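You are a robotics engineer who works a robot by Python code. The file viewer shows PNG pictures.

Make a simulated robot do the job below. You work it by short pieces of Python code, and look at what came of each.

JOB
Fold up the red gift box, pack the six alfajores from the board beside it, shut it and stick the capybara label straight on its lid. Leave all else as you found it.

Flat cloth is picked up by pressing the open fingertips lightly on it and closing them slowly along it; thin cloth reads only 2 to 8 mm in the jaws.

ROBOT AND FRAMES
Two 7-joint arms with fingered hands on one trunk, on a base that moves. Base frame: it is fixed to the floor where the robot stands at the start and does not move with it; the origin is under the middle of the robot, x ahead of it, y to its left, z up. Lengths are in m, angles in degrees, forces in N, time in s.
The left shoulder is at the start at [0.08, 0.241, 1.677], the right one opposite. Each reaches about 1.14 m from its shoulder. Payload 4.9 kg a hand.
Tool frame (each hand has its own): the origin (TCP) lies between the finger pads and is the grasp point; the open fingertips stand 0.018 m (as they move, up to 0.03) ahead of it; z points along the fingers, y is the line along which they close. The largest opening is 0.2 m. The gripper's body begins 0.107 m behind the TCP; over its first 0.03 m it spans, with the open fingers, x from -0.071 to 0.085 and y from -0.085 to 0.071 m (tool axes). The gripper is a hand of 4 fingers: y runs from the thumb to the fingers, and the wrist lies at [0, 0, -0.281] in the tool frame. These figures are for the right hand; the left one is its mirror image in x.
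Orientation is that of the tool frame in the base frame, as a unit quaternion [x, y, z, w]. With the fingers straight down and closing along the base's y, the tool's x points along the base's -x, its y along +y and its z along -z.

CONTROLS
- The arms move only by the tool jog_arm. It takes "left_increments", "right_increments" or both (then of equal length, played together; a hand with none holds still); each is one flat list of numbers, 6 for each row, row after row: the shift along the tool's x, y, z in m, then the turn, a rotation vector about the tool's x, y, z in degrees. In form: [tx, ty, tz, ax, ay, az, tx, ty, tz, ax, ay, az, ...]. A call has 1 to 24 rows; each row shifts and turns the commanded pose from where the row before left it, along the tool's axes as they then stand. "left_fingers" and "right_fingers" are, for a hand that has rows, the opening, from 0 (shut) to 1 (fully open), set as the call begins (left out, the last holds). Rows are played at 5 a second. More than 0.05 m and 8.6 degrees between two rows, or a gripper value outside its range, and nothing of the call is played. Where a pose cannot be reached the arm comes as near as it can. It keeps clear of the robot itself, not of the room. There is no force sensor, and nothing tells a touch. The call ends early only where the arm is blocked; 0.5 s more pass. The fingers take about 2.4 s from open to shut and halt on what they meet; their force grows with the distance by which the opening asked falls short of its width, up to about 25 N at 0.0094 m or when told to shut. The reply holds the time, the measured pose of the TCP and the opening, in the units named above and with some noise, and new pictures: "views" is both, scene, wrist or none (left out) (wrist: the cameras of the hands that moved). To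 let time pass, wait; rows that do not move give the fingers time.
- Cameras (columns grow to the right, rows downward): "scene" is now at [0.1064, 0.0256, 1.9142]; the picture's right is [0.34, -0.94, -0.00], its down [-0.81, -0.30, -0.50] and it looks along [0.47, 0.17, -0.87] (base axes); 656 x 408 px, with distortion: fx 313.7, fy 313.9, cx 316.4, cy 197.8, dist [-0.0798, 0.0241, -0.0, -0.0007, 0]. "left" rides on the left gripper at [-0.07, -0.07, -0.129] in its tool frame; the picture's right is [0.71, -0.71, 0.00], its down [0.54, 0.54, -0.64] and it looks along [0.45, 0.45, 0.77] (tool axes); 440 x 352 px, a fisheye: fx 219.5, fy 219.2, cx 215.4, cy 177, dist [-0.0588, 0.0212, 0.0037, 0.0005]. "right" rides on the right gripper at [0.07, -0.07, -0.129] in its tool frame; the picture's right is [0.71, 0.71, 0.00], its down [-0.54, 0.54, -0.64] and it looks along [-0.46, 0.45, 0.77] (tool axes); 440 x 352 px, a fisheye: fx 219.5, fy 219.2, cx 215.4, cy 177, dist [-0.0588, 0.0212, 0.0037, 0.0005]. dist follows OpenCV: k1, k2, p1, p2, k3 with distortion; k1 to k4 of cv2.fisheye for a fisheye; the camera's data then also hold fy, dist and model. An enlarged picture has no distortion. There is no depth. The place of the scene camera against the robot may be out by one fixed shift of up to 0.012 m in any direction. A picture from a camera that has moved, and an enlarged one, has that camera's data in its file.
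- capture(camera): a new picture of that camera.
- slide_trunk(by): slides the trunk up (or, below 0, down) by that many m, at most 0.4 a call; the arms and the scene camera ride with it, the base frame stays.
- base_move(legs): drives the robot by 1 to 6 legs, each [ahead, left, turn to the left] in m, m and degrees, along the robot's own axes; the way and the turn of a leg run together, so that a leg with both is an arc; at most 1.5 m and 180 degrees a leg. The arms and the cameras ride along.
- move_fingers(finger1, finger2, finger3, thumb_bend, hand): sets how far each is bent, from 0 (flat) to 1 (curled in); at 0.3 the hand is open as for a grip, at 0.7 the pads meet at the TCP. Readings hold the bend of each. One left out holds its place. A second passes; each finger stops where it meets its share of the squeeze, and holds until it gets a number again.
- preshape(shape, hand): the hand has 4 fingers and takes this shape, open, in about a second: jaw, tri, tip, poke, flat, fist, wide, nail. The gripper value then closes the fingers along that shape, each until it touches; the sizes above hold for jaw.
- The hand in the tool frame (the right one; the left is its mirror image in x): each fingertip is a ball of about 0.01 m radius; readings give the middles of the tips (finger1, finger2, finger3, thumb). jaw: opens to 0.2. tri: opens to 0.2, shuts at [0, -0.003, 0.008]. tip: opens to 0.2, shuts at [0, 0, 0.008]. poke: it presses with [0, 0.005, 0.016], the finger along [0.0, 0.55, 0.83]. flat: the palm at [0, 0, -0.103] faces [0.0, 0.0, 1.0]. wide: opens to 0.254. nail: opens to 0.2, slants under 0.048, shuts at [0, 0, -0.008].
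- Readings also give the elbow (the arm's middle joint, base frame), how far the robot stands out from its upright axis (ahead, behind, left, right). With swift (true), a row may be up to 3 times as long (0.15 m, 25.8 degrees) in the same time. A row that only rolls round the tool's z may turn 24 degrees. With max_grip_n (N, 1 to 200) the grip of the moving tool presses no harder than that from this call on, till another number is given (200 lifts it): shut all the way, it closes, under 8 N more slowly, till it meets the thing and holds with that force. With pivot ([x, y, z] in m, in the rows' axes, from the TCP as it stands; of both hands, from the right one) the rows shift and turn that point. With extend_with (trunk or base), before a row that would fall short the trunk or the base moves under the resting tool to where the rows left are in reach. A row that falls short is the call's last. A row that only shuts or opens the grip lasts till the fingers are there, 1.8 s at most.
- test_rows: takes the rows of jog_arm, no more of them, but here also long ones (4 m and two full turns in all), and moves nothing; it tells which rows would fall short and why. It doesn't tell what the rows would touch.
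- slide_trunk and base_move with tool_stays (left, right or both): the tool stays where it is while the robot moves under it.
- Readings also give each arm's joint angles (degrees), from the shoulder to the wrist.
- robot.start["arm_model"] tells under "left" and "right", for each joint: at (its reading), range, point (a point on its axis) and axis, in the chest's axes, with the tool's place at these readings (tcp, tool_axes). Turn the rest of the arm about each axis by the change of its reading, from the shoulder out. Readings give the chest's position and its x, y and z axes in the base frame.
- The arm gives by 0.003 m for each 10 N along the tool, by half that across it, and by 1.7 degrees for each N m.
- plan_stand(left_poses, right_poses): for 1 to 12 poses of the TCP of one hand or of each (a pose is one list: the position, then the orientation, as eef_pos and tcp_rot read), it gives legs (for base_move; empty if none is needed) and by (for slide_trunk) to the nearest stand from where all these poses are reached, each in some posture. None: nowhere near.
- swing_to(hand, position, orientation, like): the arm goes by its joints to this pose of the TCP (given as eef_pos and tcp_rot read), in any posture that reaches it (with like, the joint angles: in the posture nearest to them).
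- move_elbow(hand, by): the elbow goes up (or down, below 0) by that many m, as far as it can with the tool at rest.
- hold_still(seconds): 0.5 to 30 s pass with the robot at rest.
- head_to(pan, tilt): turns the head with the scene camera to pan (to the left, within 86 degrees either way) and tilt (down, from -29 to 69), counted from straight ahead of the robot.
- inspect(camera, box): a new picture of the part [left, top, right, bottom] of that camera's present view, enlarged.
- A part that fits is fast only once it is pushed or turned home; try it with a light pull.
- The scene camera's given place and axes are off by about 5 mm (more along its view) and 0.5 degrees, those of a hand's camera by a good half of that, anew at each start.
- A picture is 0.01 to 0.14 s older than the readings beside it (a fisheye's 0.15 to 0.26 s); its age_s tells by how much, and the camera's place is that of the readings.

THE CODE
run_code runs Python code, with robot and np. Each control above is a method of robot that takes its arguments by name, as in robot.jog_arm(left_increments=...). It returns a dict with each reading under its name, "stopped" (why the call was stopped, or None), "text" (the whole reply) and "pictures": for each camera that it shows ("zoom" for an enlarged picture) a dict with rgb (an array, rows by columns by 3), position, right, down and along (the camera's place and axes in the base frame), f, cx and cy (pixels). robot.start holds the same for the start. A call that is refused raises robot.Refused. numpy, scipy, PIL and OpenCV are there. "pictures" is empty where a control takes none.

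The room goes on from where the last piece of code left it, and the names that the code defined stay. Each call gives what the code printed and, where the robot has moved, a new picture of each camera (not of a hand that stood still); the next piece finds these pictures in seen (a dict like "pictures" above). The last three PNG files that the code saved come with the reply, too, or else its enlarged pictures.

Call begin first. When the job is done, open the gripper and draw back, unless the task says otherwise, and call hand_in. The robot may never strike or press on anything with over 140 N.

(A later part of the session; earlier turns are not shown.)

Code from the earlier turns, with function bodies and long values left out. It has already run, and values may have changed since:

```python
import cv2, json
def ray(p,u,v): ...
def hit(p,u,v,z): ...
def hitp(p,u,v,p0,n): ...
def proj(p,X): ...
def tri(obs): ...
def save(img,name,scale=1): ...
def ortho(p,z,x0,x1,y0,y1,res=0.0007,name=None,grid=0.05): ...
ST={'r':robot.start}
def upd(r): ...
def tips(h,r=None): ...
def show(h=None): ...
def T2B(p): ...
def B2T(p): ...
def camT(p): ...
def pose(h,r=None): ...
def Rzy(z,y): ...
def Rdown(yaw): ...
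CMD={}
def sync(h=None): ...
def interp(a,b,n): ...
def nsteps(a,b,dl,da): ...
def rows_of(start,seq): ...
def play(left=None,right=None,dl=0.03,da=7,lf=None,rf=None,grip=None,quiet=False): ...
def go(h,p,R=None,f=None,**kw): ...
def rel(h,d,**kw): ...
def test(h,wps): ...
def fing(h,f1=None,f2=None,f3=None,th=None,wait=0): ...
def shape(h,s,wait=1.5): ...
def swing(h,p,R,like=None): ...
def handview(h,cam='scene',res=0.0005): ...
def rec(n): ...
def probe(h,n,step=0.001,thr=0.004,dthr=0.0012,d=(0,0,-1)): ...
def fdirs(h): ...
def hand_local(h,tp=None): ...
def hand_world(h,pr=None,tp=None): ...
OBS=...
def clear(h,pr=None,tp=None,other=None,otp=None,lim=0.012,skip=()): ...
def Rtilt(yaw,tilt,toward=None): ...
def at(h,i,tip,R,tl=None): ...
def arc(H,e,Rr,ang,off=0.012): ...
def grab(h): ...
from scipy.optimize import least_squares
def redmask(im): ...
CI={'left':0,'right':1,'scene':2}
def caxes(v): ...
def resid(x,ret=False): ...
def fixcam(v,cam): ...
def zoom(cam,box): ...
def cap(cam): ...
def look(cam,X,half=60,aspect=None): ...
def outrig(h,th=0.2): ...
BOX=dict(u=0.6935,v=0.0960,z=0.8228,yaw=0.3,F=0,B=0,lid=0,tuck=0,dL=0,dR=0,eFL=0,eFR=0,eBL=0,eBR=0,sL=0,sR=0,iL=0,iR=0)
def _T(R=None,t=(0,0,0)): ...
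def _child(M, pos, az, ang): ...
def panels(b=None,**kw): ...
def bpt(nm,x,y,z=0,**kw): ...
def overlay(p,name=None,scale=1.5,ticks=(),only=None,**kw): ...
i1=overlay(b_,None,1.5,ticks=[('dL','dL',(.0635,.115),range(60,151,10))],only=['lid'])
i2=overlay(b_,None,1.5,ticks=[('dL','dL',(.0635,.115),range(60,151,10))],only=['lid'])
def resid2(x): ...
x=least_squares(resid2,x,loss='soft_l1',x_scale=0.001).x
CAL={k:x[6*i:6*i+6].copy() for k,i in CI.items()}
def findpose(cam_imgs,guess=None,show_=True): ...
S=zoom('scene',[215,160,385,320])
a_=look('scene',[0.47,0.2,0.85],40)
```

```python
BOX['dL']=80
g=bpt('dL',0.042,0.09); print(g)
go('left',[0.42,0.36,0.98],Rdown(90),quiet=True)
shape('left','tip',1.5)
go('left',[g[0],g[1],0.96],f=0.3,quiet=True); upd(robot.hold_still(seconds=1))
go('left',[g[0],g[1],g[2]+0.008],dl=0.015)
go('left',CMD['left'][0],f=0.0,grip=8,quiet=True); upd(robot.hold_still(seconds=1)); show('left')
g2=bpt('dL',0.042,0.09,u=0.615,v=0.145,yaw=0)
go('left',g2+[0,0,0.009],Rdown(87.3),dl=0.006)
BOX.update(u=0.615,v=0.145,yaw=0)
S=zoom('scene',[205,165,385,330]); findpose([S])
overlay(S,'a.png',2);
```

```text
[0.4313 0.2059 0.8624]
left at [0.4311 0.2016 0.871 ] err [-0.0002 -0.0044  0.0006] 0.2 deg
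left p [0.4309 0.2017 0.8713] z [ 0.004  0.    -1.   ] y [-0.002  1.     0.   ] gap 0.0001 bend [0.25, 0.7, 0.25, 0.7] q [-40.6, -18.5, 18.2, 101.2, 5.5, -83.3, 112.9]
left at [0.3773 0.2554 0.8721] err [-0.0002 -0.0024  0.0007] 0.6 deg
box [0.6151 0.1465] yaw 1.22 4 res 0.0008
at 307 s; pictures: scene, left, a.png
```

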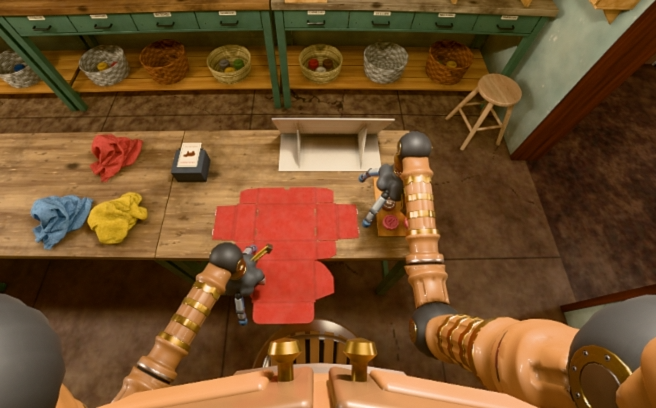

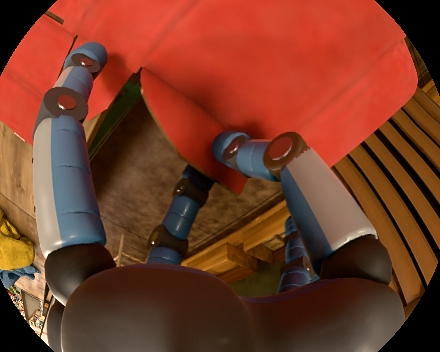

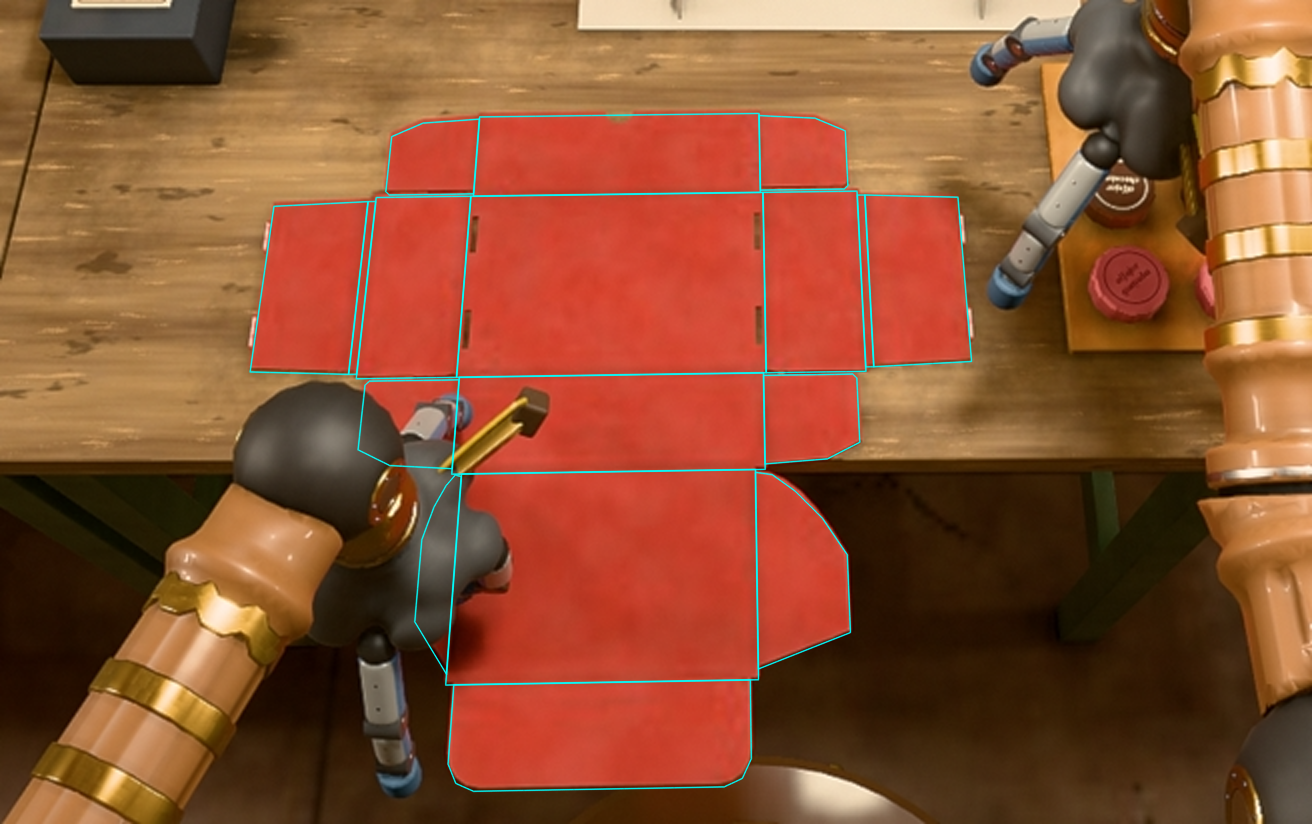

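```python
def fine(h,p,R=None,n=2,tol=0.0012,**kw):
    """move, then trim so that the measured TCP is at p (free air only); keeps the trim in CMD"""
    go(h,p,R,quiet=True,**kw); R=CMD[h][1]
    for i in range(n):
        e=np.array(p)-pose(h)[0]
        if np.linalg.norm(e)<tol: break
        rel(h,e,quiet=True)
    CMD[h]=(np.array(p,float),R)
    print(h,'fine err',pose(h)[0]-np.array(p))
def hold(h,uv,R,press=0.004,ztip=0.8345):
    tz=(R.apply(np.array(ST['r'][h+'_fingertips'])))[:,2].min()
    z=ztip-tz
    fine(h,[uv[0],uv[1],z+0.008],R); go(h,[uv[0],uv[1],z-press],dl=0.004,quiet=True)
    print('held; tips',tips(h).round(4).tolist(),'lag',pose(h)[0][2]-CMD[h][0][2])
go('left',CMD['left'][0],f=0.25,grip=200,quiet=True); upd(robot.hold_still(seconds=1))
rel('left',[0,0,0.09],quiet=True)
play(left=[([0.55,0.42,1.0],Rdown(45)),([0.70,0.32,0.98],Rdown(0))])
shape('left','nail',1.5); go('left',CMD['left'][0],f=0.15,quiet=True); upd(robot.hold_still(seconds=1.5))
print(ST['r']['left_fingertips'])
S=zoom('scene',[205,165,385,330]); findpose([S])
fing('right',.46,.46,.46,.46)
go('right',[0.54,0.11,0.92],Rdown(45),quiet=True)
hold('right',(0.54,0.11),Rdown(45),press=0.005)
Rn=Rtilt(0,4,toward=180)
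E=bpt('F',0.071,0.078); print(E)
def nailtip(th,pre=0.003):
    E=bpt('F',0.071,0.078,F=th); t=np.radians(th); ph=np.radians(np.interp(th,[0,17,45,70],[72,70,50,42]))
    return E+0.0105*np.array([np.cos(ph),0,np.sin(ph)])-pre*np.array([np.cos(t),0,np.sin(t)])
wps=[at('left',1,[E[0]+0.022,E[1],0.85],Rn),at('left',1,[E[0]+0.022,E[1],0.831],Rn)]+[at('left',1,nailtip(t),Rn) for t in (0,30,60)]
for w in wps: print(w[0],clear('left',w))
test('left',wps)
```

```text
left at [0.6987 0.3177 0.9828] err [-0.0013 -0.0023  0.0028] 0.5 deg
[[-0.1459, -0.0002, -0.0132], [-0.0005, 0.0255, -0.0081], [0.1452, 0.0, -0.0129], [0.0, -0.0249, -0.0073]]
box [0.6157 0.146 ] yaw 1.44 3 res 0.0008
right fine err [-0.0003 -0.0009  0.0005]
held; tips [[0.4926, 0.159, 0.8342], [0.5911, 0.1601, 0.834], [0.5902, 0.0598, 0.8335], [0.4921, 0.0601, 0.8331]] lag 0.0036000000000000476
[0.7592 0.2276 0.821 ]
[0.7552 0.2281 0.8437] {}
[0.7552 0.2281 0.8247] {'table:f1': 0.006, 'table:f2': -0.0, 'table:f3': 0.006, 'table:th': 0.002}
[0.7335 0.2281 0.8247] {'table:f1': 0.006, 'table:f2': -0.001, 'table:f3': 0.006, 'table:th': 0.002}
[0.7263 0.2279 0.8579] {}
[0.7036 0.2273 0.881 ] {}
every row is in reach
left fingertips at the last pose, as now bent (base frame): [[0.707, -0.02, 0.897], [0.752, 0.122, 0.89], [0.748, 0.269, 0.896], [0.703, 0.129, 0.893]]
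at 330 s; pictures: scene, right, left, 333_zoom.png
```

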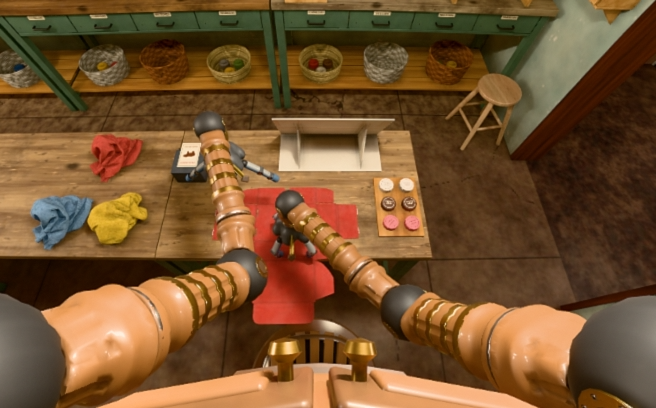

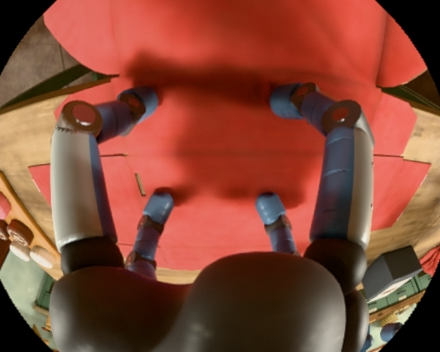

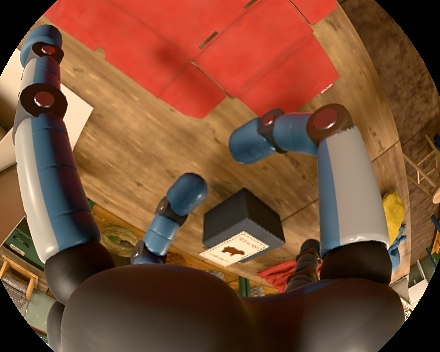

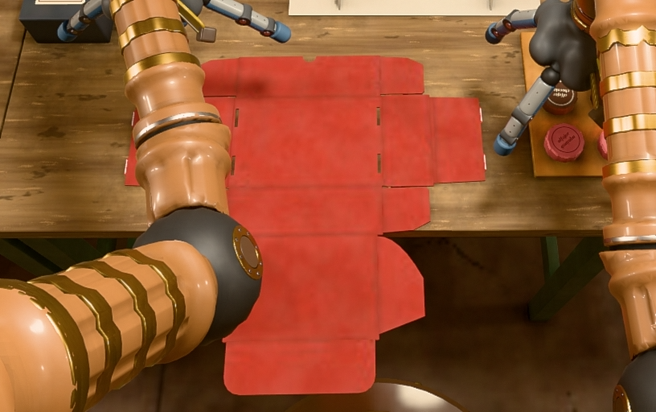

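```python
Rn=Rtilt(0,6,toward=180)
fine('left',*at('left',1,[E[0]+0.022,E[1],0.842],Rn))
go('left',*at('left',1,[E[0]+0.022,E[1],0.833],Rn),dl=0.003,quiet=True)
probe('left',5,dthr=0.0012)
zc=CMD['left'][0][2]
w=at('left',1,nailtip(0),Rn); go('left',[w[0][0],w[0][1],zc],dl=0.003)
print(tips('left')[1],ST['r']['left_fingertips'][1])
i1=look('left',E,60)['rgb']
play(left=[at('left',1,nailtip(t),Rn,tl=[0,0.0255,-0.0081]) for t in (3,6,10,15)],dl=0.003)
print(tips('left')[1],ST['r']['left_fingertips'][1])
i2=overlay(look('left',E,100),scale=1,ticks=[('F','F',(.071,.1125),range(0,91,10)),('F','F',(.071,.03),range(0,91,10))],only=['base'])
save(np.hstack([i1,i2]),'a.png',1.5)
```

```text
left fine err [-0.0018  0.0002 -0.0009]
cmd [0.755  0.2281 0.8266] lag 0.0060 tips z [0.8458 0.838  0.8454 0.8424] dtip [0. 0. 0. 0.]
left at [0.7283 0.2288 0.8338] err [-0.005   0.0006  0.0072] 0.2 deg

Traceback (most recent call last):
  File "code41", line 7, in <module>
    w=at('left',1,nailtip(0),Rn); go('left',[w[0][0],w[0][1],zc],dl=0.003)
                                  ~~^^^^^^^^^^^^^^^^^^^^^^^^^^^^^^^^^^^^^^
  File "code8", line 61, in go
    return play(**{h:[(p,R)],h[0]+'f':f},**kw)
  File "code8", line 58, in play
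    raise RuntimeError('move fell short')
RuntimeError: move fell short
at 338 s; pictures: scene, left
```

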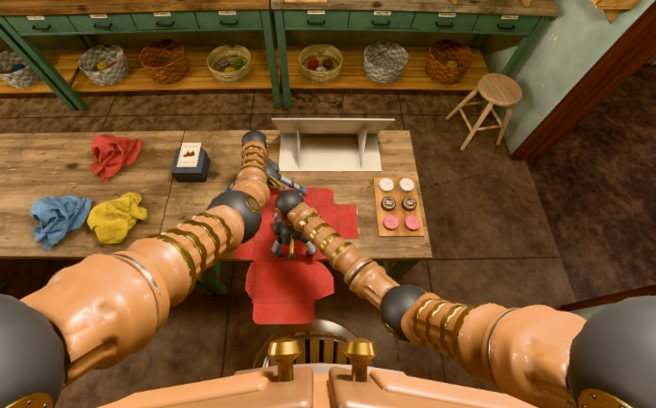

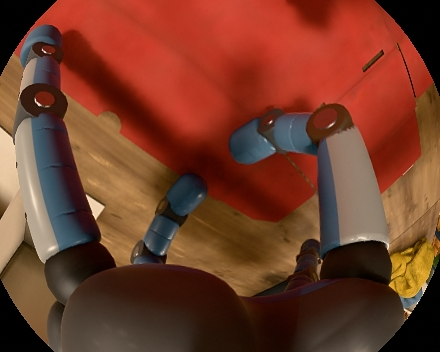

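```python
show()
rel('left',[0.01,0,0.02],quiet=True)
r=upd(robot.slide_trunk(by=-0.12,tool_stays='both')); print(r['text'].split('time')[0]); sync('left'); show(); print(ST['r']['chest position']); print(tips('right'),CMD['right'][0])
```

```text
left p [0.7283 0.2288 0.8338] z [-0.103  0.    -0.995] y [ 0.995 -0.004 -0.103] gap 0.0308 bend [0.0, 0.7, 0.0, 0.59] q [-22.0, 36.8, 52.5, 34.7, -33.0, -68.8, -7.9]
right p [0.5442 0.1086 0.8438] z [ 0.011  0.001 -1.   ] y [0.703 0.711 0.008] gap 0.0844 bend [0.46, 0.46, 0.46, 0.46] q [-19.0, 11.2, -23.3, 68.6, 4.1, -78.2, -4.4]

left p [0.739  0.2279 0.8535] z [-0.1   -0.003 -0.995] y [ 0.995 -0.003 -0.1  ] gap 0.0308 bend [0.0, 0.7, 0.0, 0.59] q [-32.2, 34.4, 56.3, 56.5, -29.7, -84.2, -12.5]
right p [0.544  0.1083 0.8435] z [ 0.006  0.006 -1.   ] y [0.705 0.709 0.009] gap 0.0844 bend [0.46, 0.46, 0.46, 0.45] q [-16.7, 9.3, -24.1, 80.6, 3.6, -88.5, -4.9]
[0.0527, 0.0308, 1.6063]
[[0.4944 0.158  0.8354]
 [0.5936 0.1579 0.8365]
 [0.5935 0.0593 0.8343]
 [0.4953 0.0586 0.8353]] [0.54   0.11   0.8378]
at 340 s; pictures: scene, left
```

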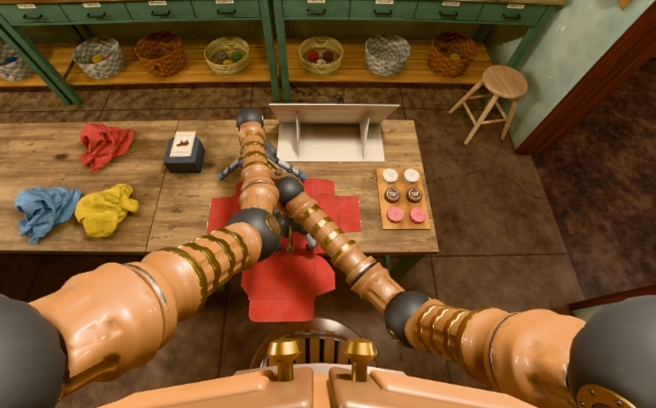

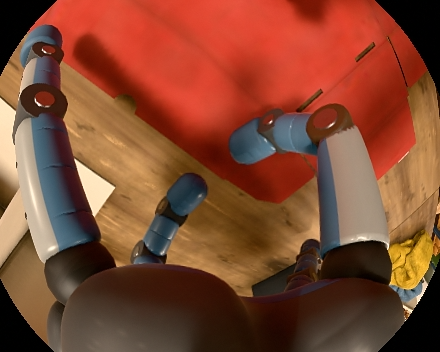

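```python
sync(); play(left=[([0.68,0.32,0.97],Rdown(0))],right=[(CMD['right'][0]+[0,0,0.09],None)])
upd(robot.slide_trunk(by=-0.05)); sync()
swing('left',[0.66,0.32,0.95],Rdown(0),like=[25,20,-30,80,10,-100,0])
print(ST['r']['chest position'],ST['r']['left_elbow'])
S=zoom('scene',[200,160,390,330]); findpose([S]); overlay(S,'a.png')
hold('right',(0.54,0.11),Rdown(45),press=0.005)
E=bpt('F',0.071,0.078); print(E)
```

```text
left at [0.6792 0.3199 0.9716] err [-0.0008 -0.0001  0.0016] 0.2 deg
right at [0.5401 0.1085 0.9286] err [-0.0039  0.0002 -0.0049] 0.3 deg
left p [0.6592 0.3214 0.9492] z [-0.001 -0.002 -1.   ] y [ 1.     0.001 -0.001] gap 0.0308 bend [0.0, 0.7, 0.0, 0.59] q [42.3, 15.9, -45.7, 98.5, 11.9, -109.2, 6.5]
[0.0527, 0.0327, 1.5568] [0.3004, 0.3161, 1.1332]
few slots [[0.5748 0.2542]]
right fine err [-0.0006 -0.0007  0.0001]
held; tips [[0.4915, 0.1612, 0.8347], [0.5907, 0.1604, 0.8352], [0.5896, 0.0606, 0.8348], [0.4919, 0.0626, 0.8346]] lag 0.005099999999999993
[0.7592 0.2276 0.821 ]
at 351 s; pictures: scene, left, a.png
```

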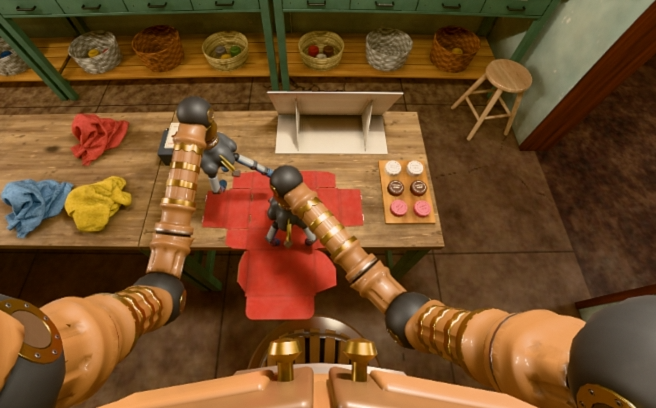

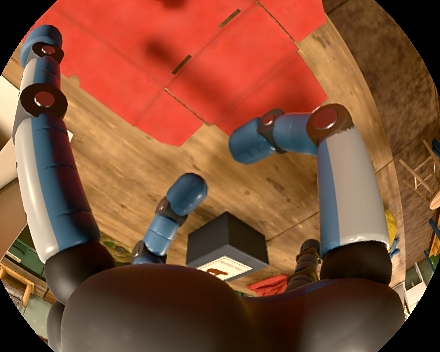

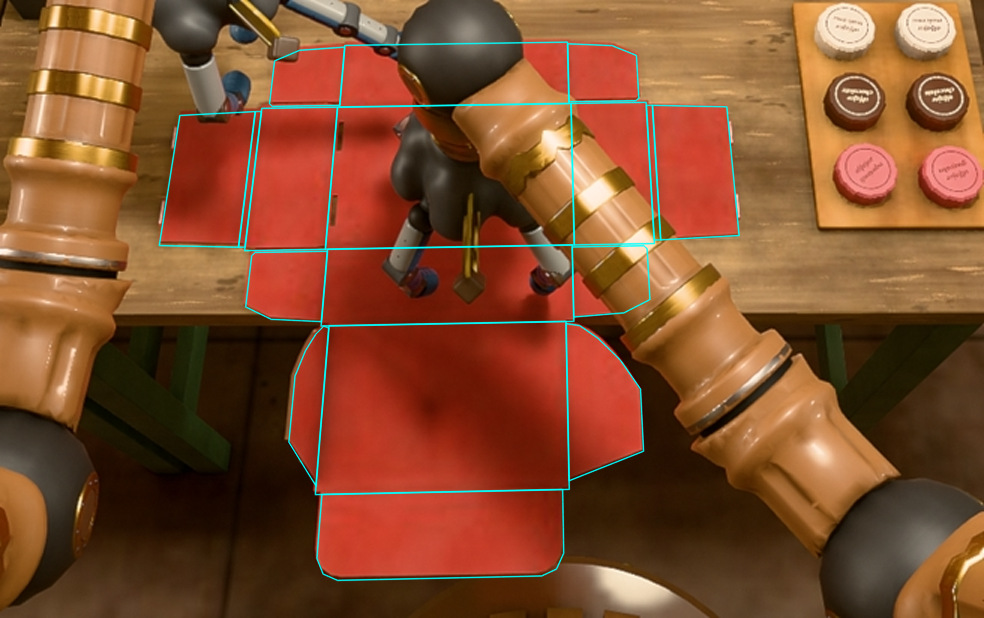

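```python
TLn=np.array([0,0.0255,-0.0081])
go('left',*at('left',1,[E[0]+0.022,E[1],0.88],Rn,TLn),quiet=True)
fine('left',*at('left',1,[E[0]+0.022,E[1],0.842],Rn,TLn))
go('left',*at('left',1,[E[0]+0.022,E[1],0.833],Rn,TLn),dl=0.003,quiet=True)
probe('left',5,dthr=0.0012)
zc=CMD['left'][0][2]
w=at('left',1,nailtip(0),Rn,TLn); go('left',[w[0][0],w[0][1],zc],dl=0.003)
print(tips('left')[1],ST['r']['left_fingertips'][1])
i1=look('left',E,60)['rgb']
play(left=[at('left',1,nailtip(t),Rn,TLn) for t in (3,6,10,15)],dl=0.003)
print(tips('left')[1],ST['r']['left_fingertips'][1])
i2=overlay(look('left',E,100),scale=1,ticks=[('F','F',(.071,.1125),range(0,91,10)),('F','F',(.071,.03),range(0,91,10))],only=['base'])
save(np.hstack([i1,i2]),'a.png',1.5)
```

```text
left fine err [-0.0012 -0.0011  0.0005]
cmd [0.755  0.2276 0.8266] lag 0.0012 tips z [0.8407 0.8333 0.8409 0.8376] dtip [0. 0. 0. 0.]
cmd [0.755  0.2276 0.8256] lag 0.0012 tips z [0.8397 0.8323 0.8399 0.8366] dtip [0. 0. 0. 0.]
cmd [0.755  0.2276 0.8246] lag -0.0013 tips z [0.8362 0.8288 0.8364 0.8331] dtip [0. 0. 0. 0.]
cmd [0.755  0.2276 0.8236] lag -0.0001 tips z [0.8364 0.829  0.8366 0.8333] dtip [0. 0. 0. 0.]
cmd [0.755  0.2276 0.8226] lag 0.0009 tips z [0.8366 0.8297 0.8364 0.8333] dtip [0.     0.0016 0.     0.    ]
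left at [0.7358 0.2276 0.8261] err [ 0.0025 -0.0001  0.0035] 0.8 deg
[0.7657 0.2283 0.8286] [0.0006, 0.0296, -0.0052]
left at [0.729  0.2278 0.8444] err [-0.0023  0.0002  0.0013] 0.2 deg
[0.7541 0.2284 0.8497] [0.0006, 0.0244, -0.0078]
at 363 s; pictures: scene, left, a.png
```

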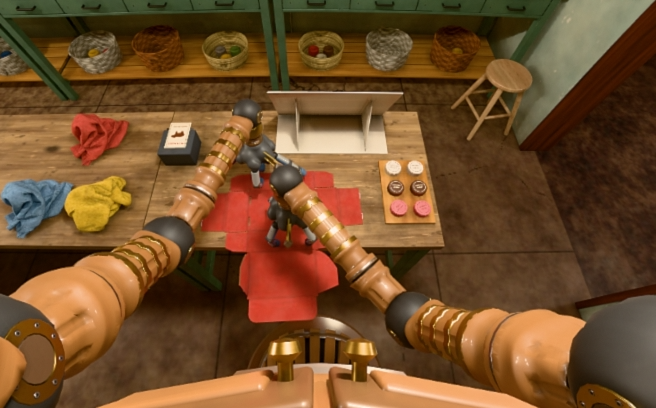

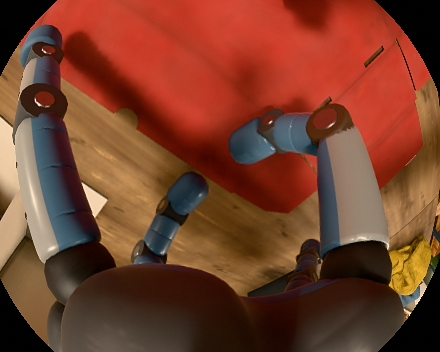

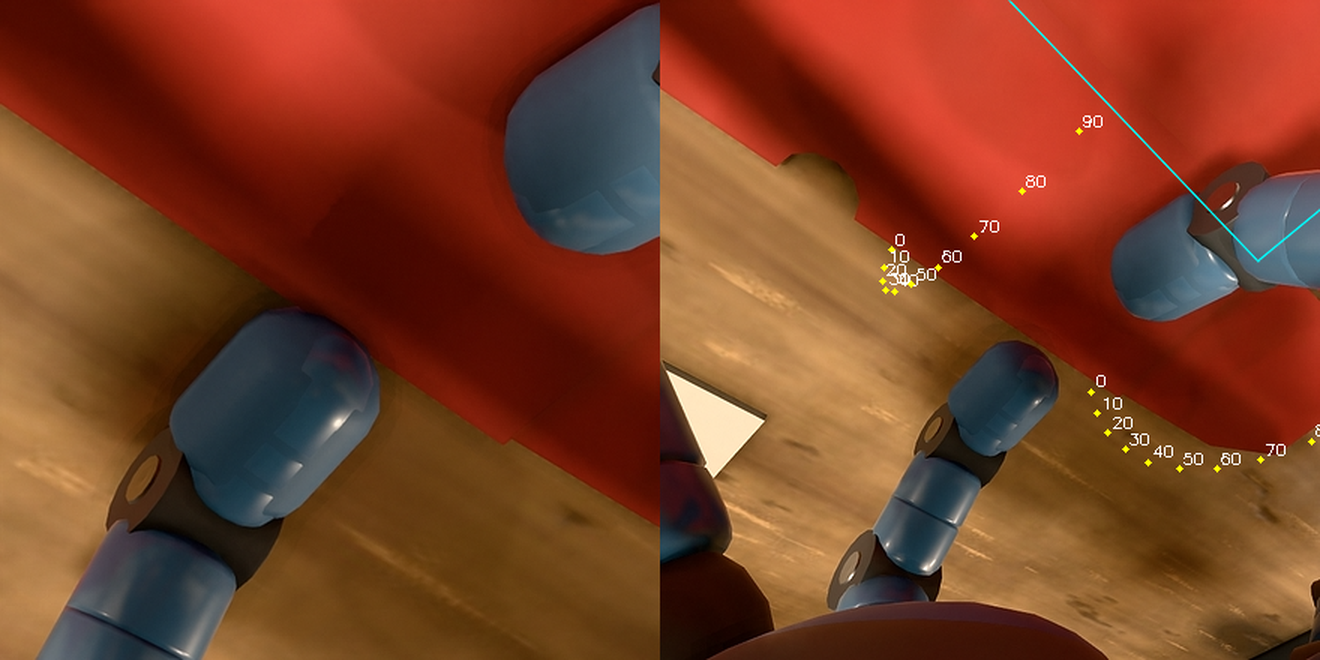

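```python
go('left',[0.72,0.32,0.97],Rdown(0),quiet=True)
shape('left','jaw',0); fing('left',.66,.66,.66,.66,wait=1)
go('left',[0.55,0.42,0.98],Rdown(45),quiet=True)
rel('right',[0,0,0.02],quiet=True); go('right',[0.58,-0.1,0.97],Rdown(135),quiet=True)
S=zoom('scene',[195,160,390,330]); findpose([S]); overlay(S,'a.png')
go('right',[0.545,0.12,0.90],quiet=True); hold('right',(0.545,0.12),Rdown(135),press=0.005)
def lidtip(a,Rr=0.125,y=-0.02): return bpt('lid',Rr,y,0.024,lid=a)
wps=[]
for a in (20,0,-20,-40,-60,-80):
    R=Rtilt(45,max(0,-a)*0.45,toward=0); wps.append((lidtip(a),R)); print(a,wps[-1][0],clear('left',wps[-1]))
test('left',[([0.36,0.3,0.98],Rdown(45))]+wps)
```

```text
box [0.6114 0.149 ] yaw 3.48 4 res 0.0007
right fine err [-0.0005  0.0007 -0.001 ]
held; tips [[0.4932, 0.0726, 0.8344], [0.4941, 0.1716, 0.834], [0.5925, 0.1698, 0.8333], [0.5923, 0.0721, 0.8341]] lag 0.0043999999999999595
20 [0.3539 0.1534 0.8863] {}
0 [0.3382 0.1524 0.845 ] {}
-20 [0.3375 0.1524 0.8008] {}
-40 [0.352  0.1533 0.759 ] {}
-60 [0.3798 0.155  0.7247] {}
-80 [0.4177 0.1573 0.7021] {}
left hand would fall short: row 4, 5, 6, 7 (row 4: joint 3 at its end (1 is at the shoulder); short by 0.025 m and 5.0 degrees; another posture of the arm reaches the last pose; with extend_with the robot looks for a place from which the rows are in reach)
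left fingertips at the last pose, as now bent (base frame): [[0.448, 0.083, 0.703], [0.452, 0.111, 0.704], [0.429, 0.114, 0.687], [0.425, 0.086, 0.687]]
at 380 s; pictures: scene, right, left, a.png
```

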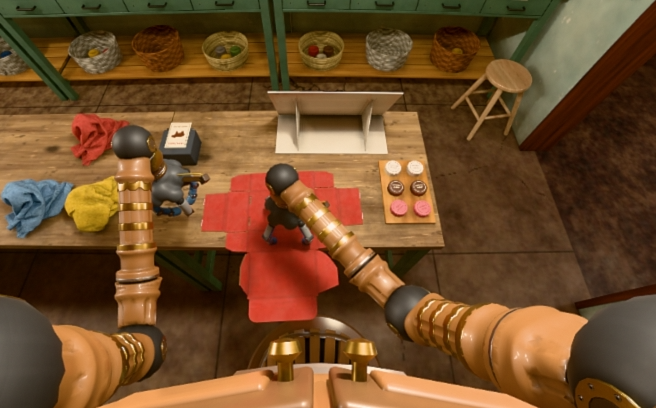

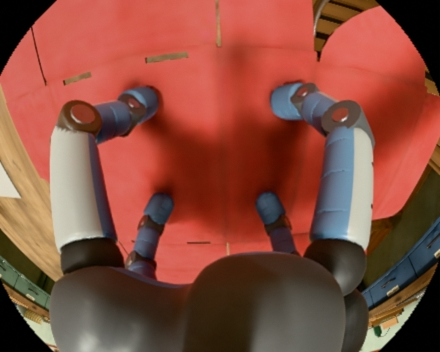

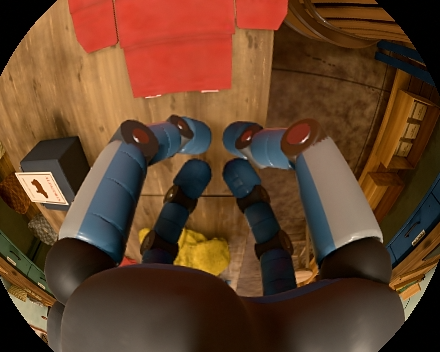

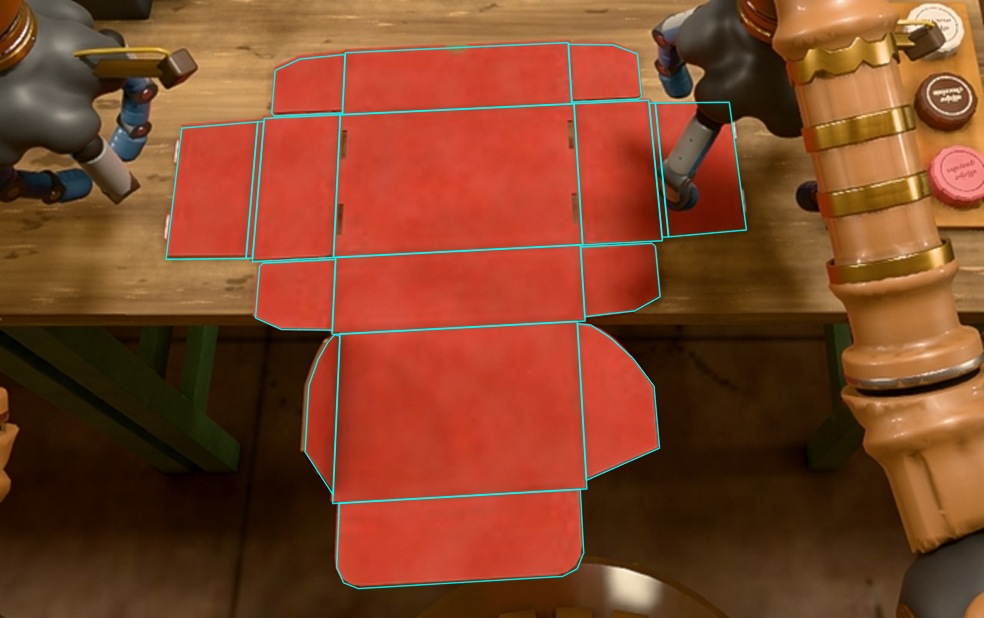

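```python
for tw,t0,k in ((-45,10,0.35),(-30,5,0.4),(-60,15,0.3)):
    wps=[]
    for a in (20,0,-20,-40,-60,-80):
        R=Rtilt(45,t0+max(0,-a)*k,toward=tw); wps.append((lidtip(a,0.115,0.0),R))
    print(tw,[clear('left',w) for w in wps])
    test('left',[([0.38,0.35,0.98],Rdown(45))]+wps)
```

```text
-45 [{}, {}, {}, {}, {}, {}]
left hand would fall short: row 3, 4, 5, 6, 7 (row 3: joint 3 at its end (1 is at the shoulder); short by 0.014 m and 0.0 degrees; another posture of the arm reaches the last pose; with extend_with the robot looks for a place from which the rows are in reach)
left fingertips at the last pose, as now bent (base frame): [[0.446, 0.063, 0.717], [0.453, 0.088, 0.705], [0.427, 0.088, 0.693], [0.421, 0.064, 0.705]]
-30 [{}, {}, {}, {}, {}, {}]
left hand would fall short: row 4, 5, 6, 7 (row 4: joint 3 at its end (1 is at the shoulder); short by 0.028 m and 6.0 degrees; another posture of the arm reaches the last pose; with extend_with the robot looks for a place from which the rows are in reach)
left fingertips at the last pose, as now bent (base frame): [[0.447, 0.063, 0.717], [0.453, 0.089, 0.708], [0.429, 0.09, 0.693], [0.423, 0.064, 0.702]]
-60 [{}, {}, {}, {}, {}, {}]
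left hand would fall short: row 3, 4, 5, 6, 7 (row 3: joint 3 at its end (1 is at the shoulder); short by 0.04 m and 0.0 degrees; another posture of the arm reaches the last pose; with extend_with the robot looks for a place from which the rows are in reach)
left fingertips at the last pose, as now bent (base frame): [[0.446, 0.063, 0.718], [0.452, 0.086, 0.702], [0.426, 0.087, 0.693], [0.42, 0.064, 0.709]]
at 380 s; pictures: scene
```

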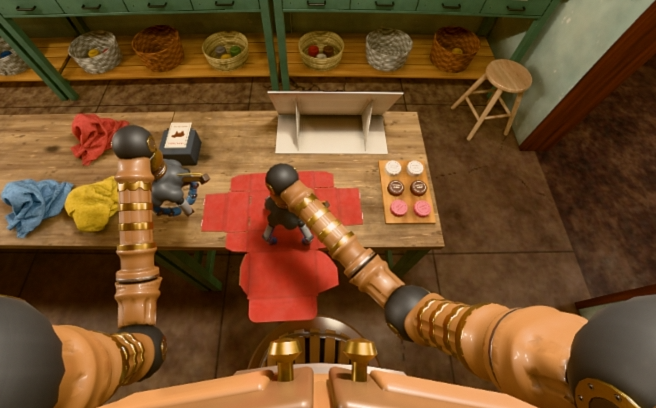

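```python
show('left')
swing('left',[0.40,0.34,0.97],Rdown(45),like=[5,-15,0,125,0,-110,40])
tw,t0,k=-30,5,0.4
wps=[(lidtip(a,0.115,0.0),Rtilt(45,t0+max(0,-a)*k,toward=tw)) for a in (20,0,-20,-40,-60,-80)]
test('left',wps)
```

```text
left p [0.5486 0.422  0.9812] z [ 0.  0. -1.] y [0.708 0.706 0.   ] gap 0.0129 bend [0.66, 0.66, 0.66, 0.66] q [94.4, 12.8, -84.4, 114.9, 14.0, -115.3, 41.2]
left p [0.399  0.3401 0.9703] z [ 0.005 -0.004 -1.   ] y [0.708 0.706 0.001] gap 0.0129 bend [0.66, 0.66, 0.66, 0.66] q [3.4, -20.1, 7.3, 133.9, 3.0, -113.7, 36.2]
every row is in reach
left fingertips at the last pose, as now bent (base frame): [[0.448, 0.063, 0.716], [0.454, 0.089, 0.707], [0.43, 0.09, 0.693], [0.424, 0.064, 0.701]]
at 386 s; pictures: scene, left
```

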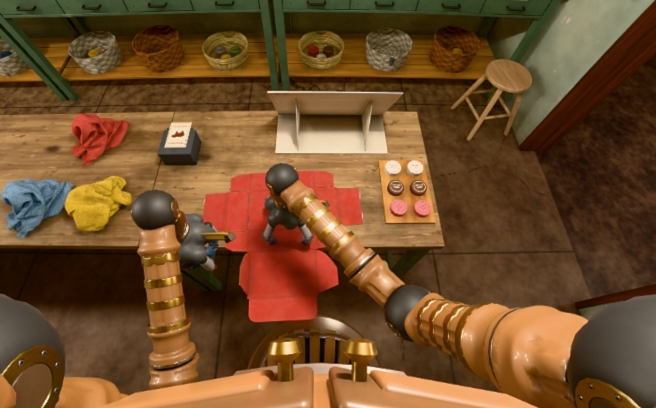

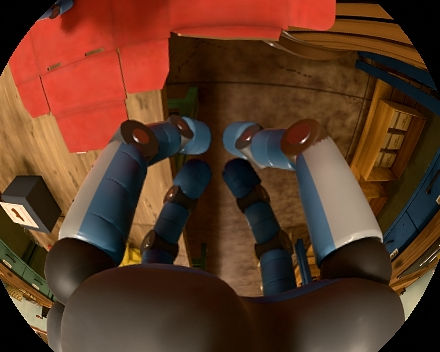

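```python
def lw(a): return (lidtip(a,0.115,0.0),Rtilt(45,t0+max(0,-a)*k,toward=tw))
go('left',[0.36,0.16,0.96],lw(20)[1],quiet=True); go('left',*lw(15),quiet=True)
tl0=np.array(ST['r']['left_fingertips']); tr0=np.array(ST['r']['right_fingertips'])
for a in (0,-10,-20,-30,-40):
    go('left',*lw(a),dl=0.008,quiet=True)
    dl_=np.abs(np.array(ST['r']['left_fingertips'])-tl0).max(); dr_=np.abs(np.array(ST['r']['right_fingertips'])-tr0).max()
    print(a,pose('left')[0]-CMD['left'][0],dl_.round(4),dr_.round(4))
    if dl_>0.004: break
S=zoom('scene',[195,160,390,330]); overlay(S,'a.png',lid=a)
overlay(cap('right'),'b.png',2,lid=a);
```

```text
0 [-0.0007  0.0008  0.0001] 0.0 0.0
-10 [-0.0005  0.0012  0.0008] 0.0017 0.0
-20 [0.     0.0015 0.002 ] 0.0021 0.0
-30 [-0.0005  0.0007 -0.0006] 0.0021 0.0
-40 [-0.0009  0.0006 -0.0002] 0.0029 0.0
at 395 s; pictures: scene, left, a.png, b.png
```

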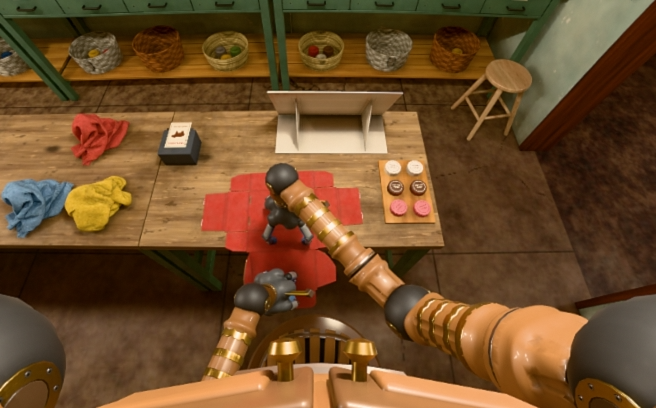

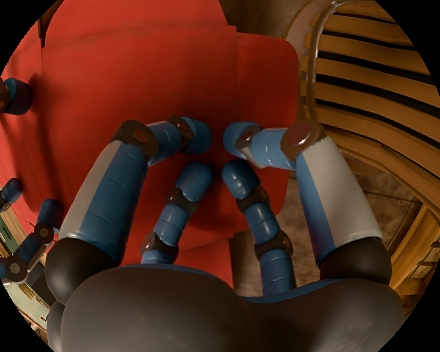

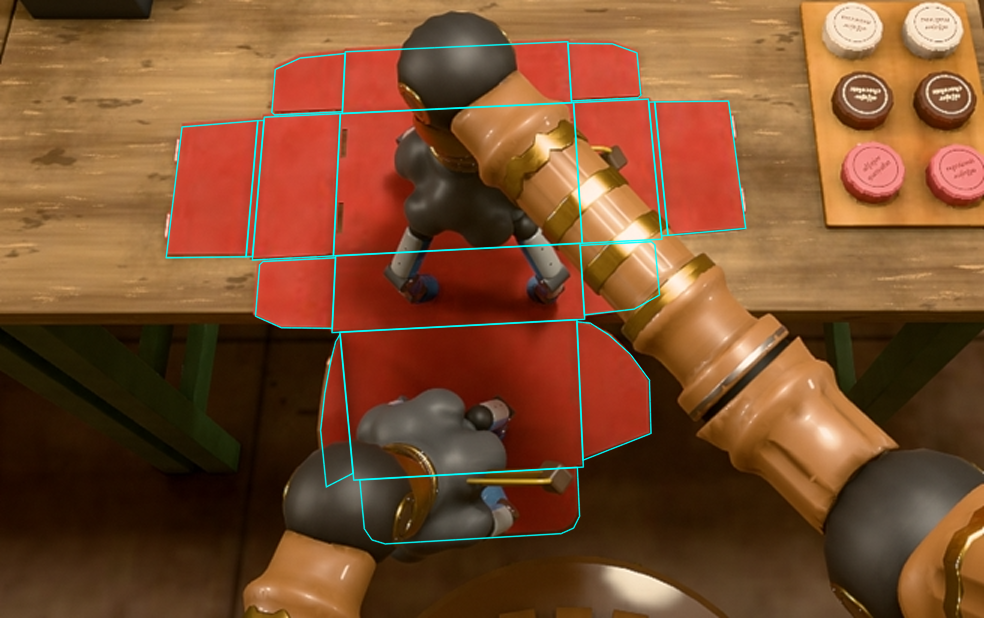

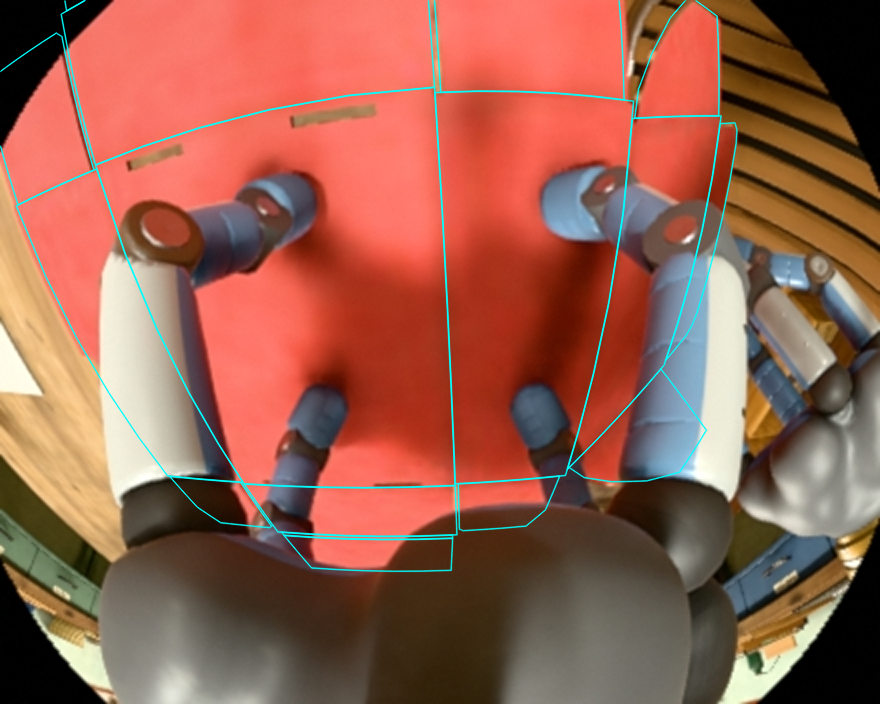

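```python
for a in (-48,-56,-64,-72):
    go('left',*lw(a),dl=0.008,quiet=True)
    dl_=np.abs(np.array(ST['r']['left_fingertips'])-tl0).max(); dr_=np.abs(np.array(ST['r']['right_fingertips'])-tr0).max()
    print(a,pose('left')[0]-CMD['left'][0],dl_.round(4),dr_.round(4))
    if dl_>0.005: break
S=zoom('scene',[195,160,390,330]); overlay(S,'a.png',lid=a)
play(left=[lw(b) for b in np.arange(a,11,10)],dl=0.02,quiet=True)
go('left',[0.36,0.2,0.96],quiet=True); go('left',[0.36,0.42,0.96],Rdown(80),quiet=True)
S=zoom('scene',[215,220,365,330]); overlay(S,'b.png',ticks=[('tuck','lid',(.05,.1),range(-70,11,10)),('lid','lid',(.145,-.1055),range(-70,11,10))],only=['B','base']);
```

```text
-48 [ 0.0001  0.0018 -0.0012] 0.0068 0.0
at 404 s; pictures: scene, left, a.png, b.png
```

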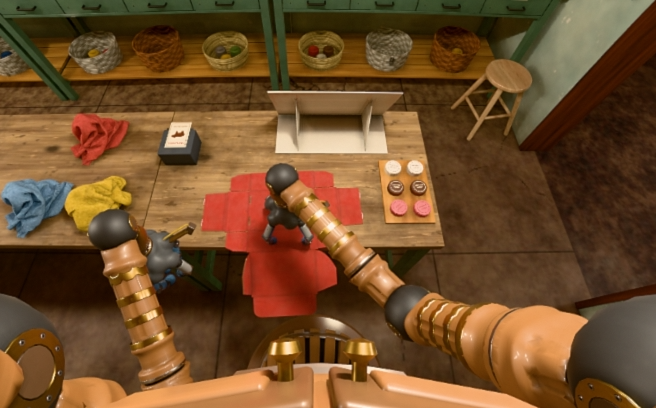

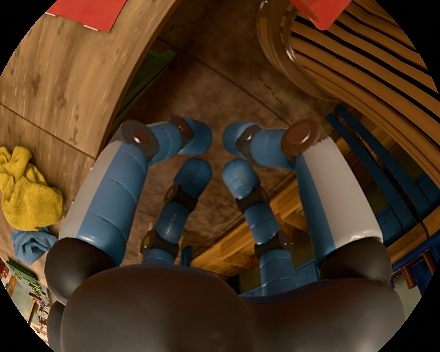

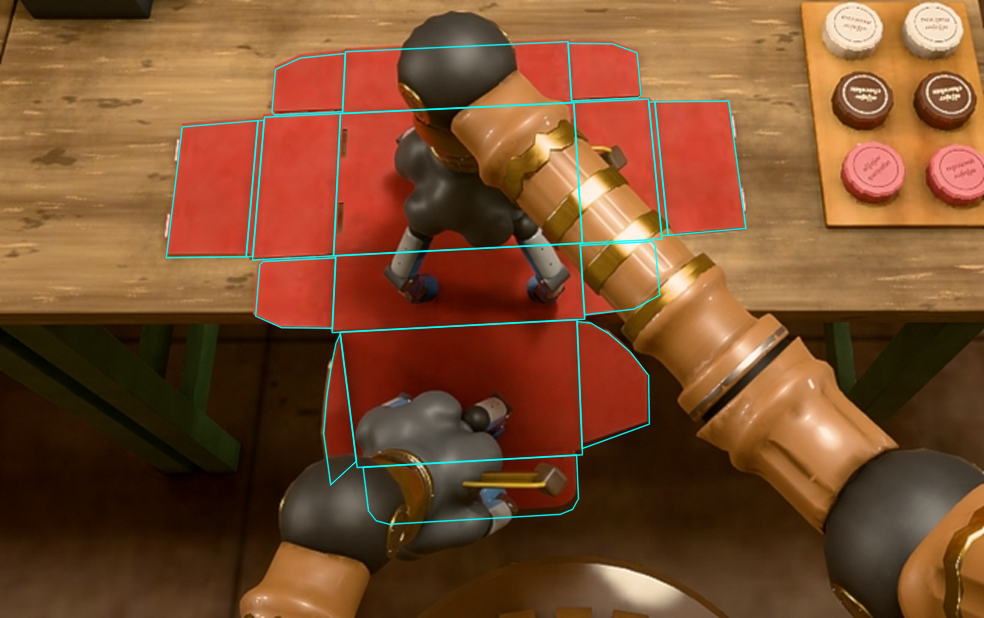

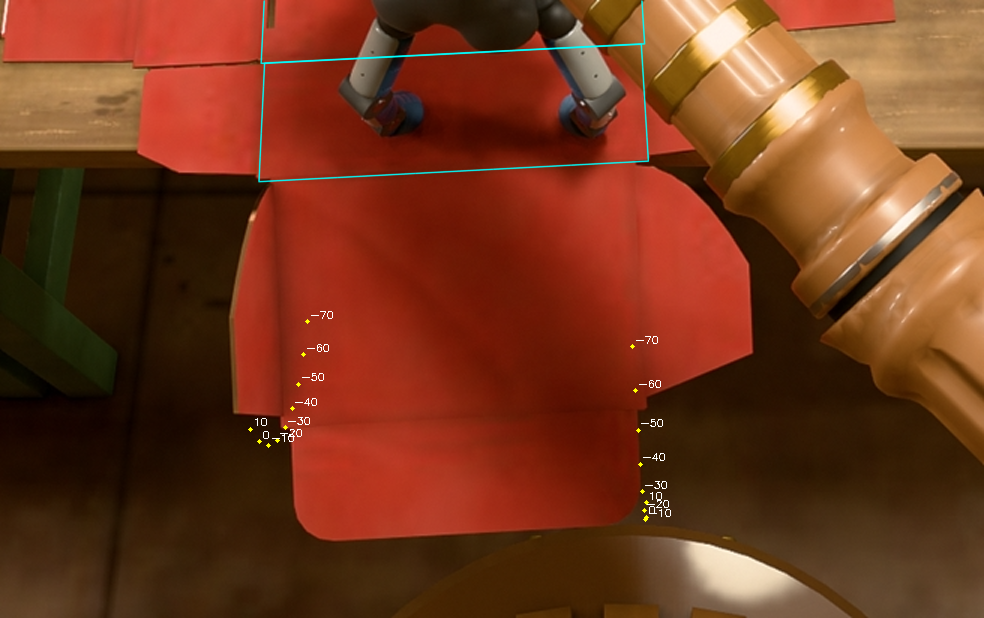

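```python
BOX['lid']=-30
outrig('left')
Rl=Rtilt(140,8)
path=[bpt('dL',0.11,0.085,0.02),bpt('dL',0.048,0.085,0.016)]+[bpt('dL',0.048,0.085,0.012,dL=d,lid=np.interp(d,[0,60],[-43,-30])) for d in range(80,-21,-10)]
wps=[at('left',3,t,Rl) for t in path]
for w in wps[::3]: print(w[0],clear('left',w))
test('left',wps)
play(left=wps[:1],quiet=True); play(left=wps[1:2],dl=0.015,quiet=True)
tl0=np.array(ST['r']['left_fingertips'])
for w in wps[2:]:
    go('left',*w,dl=0.01,quiet=True); d=np.abs(np.array(ST['r']['left_fingertips'])-tl0).max(); print(round(d,4),end=' ')
    if d>0.007: break
S=zoom('scene',[205,220,355,330]); overlay(S,'a.png',ticks=[('dL','dL',(.0635,.115),range(-40,81,10))],only=['B','lid'],lid=-43)
go('left',CMD['left'][0]+[-0.04,0.05,0.06],quiet=True)
S=zoom('scene',[205,220,355,330]); overlay(S,'b.png',ticks=[('dL','dL',(.0635,.115),range(-40,81,10))],only=['B','lid'],lid=-30);
```

```text
left [[-0.0344, -0.0002, -0.0397], [0.0, 0.0341, -0.0391], [0.0341, -0.0005, -0.0391], [-0.0002, -0.1317, -0.0021]]
[0.2287 0.3204 0.8549] {}
[0.2596 0.328  0.8007] {}
[0.2636 0.3522 0.7857] {}
[0.2778 0.3692 0.7603] {}
[0.2964 0.3744 0.7389] {}
every row is in reach
left fingertips at the last pose, as now bent (base frame): [[0.367, 0.358, 0.778], [0.319, 0.36, 0.774], [0.316, 0.312, 0.778], [0.433, 0.234, 0.759]]
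0.0 0.0 0.0035 0.0052 0.0011 0.0028 0.0041 0.0073
at 422 s; pictures: scene, left, a.png, b.png
```

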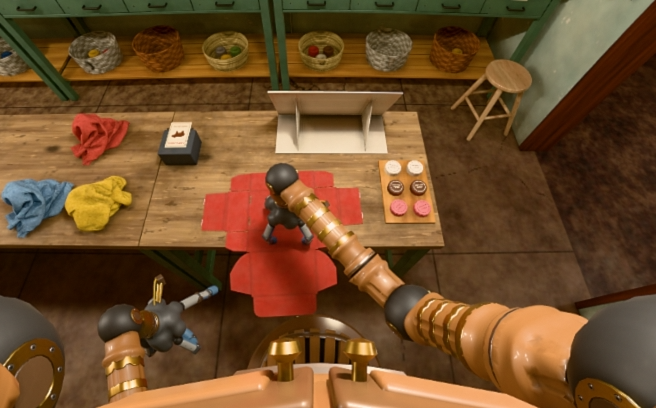

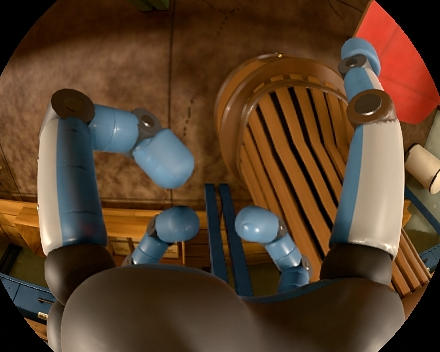

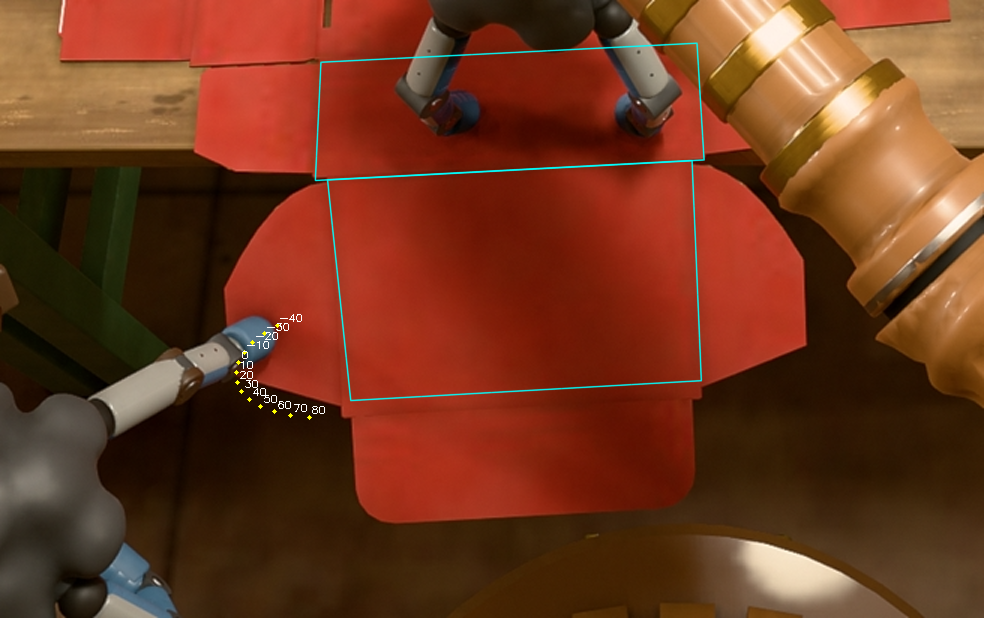

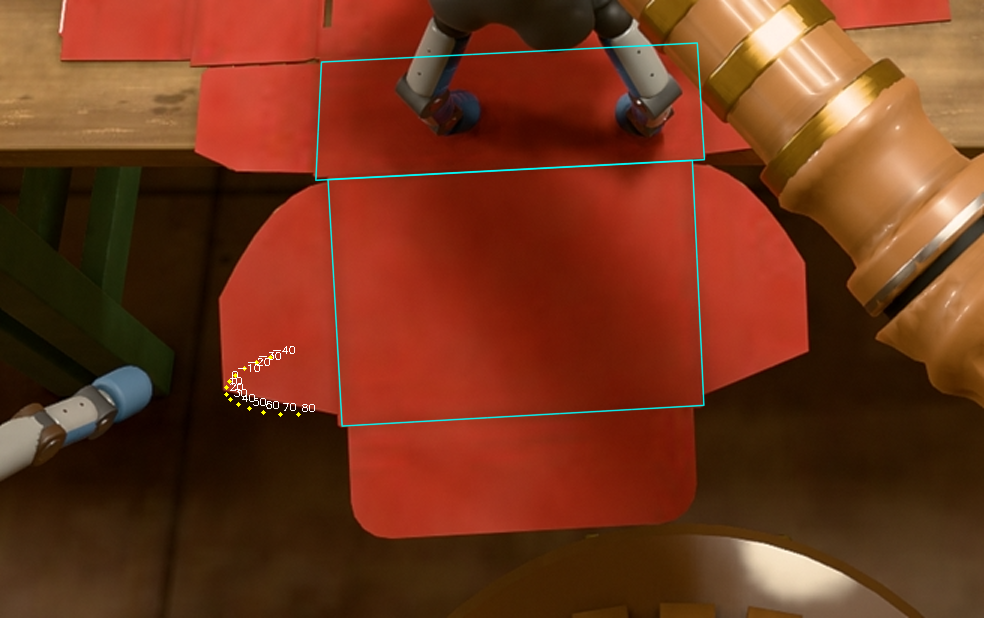

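```python
BOX['dL']=18
from matplotlib.path import Path as MPath
```

```text
Traceback (most recent call last):
  File "code51", line 3, in <module>
    from matplotlib.path import Path as MPath
ModuleNotFoundError: No module named 'matplotlib'
at 422 s; pictures: none, as the robot has not moved
```

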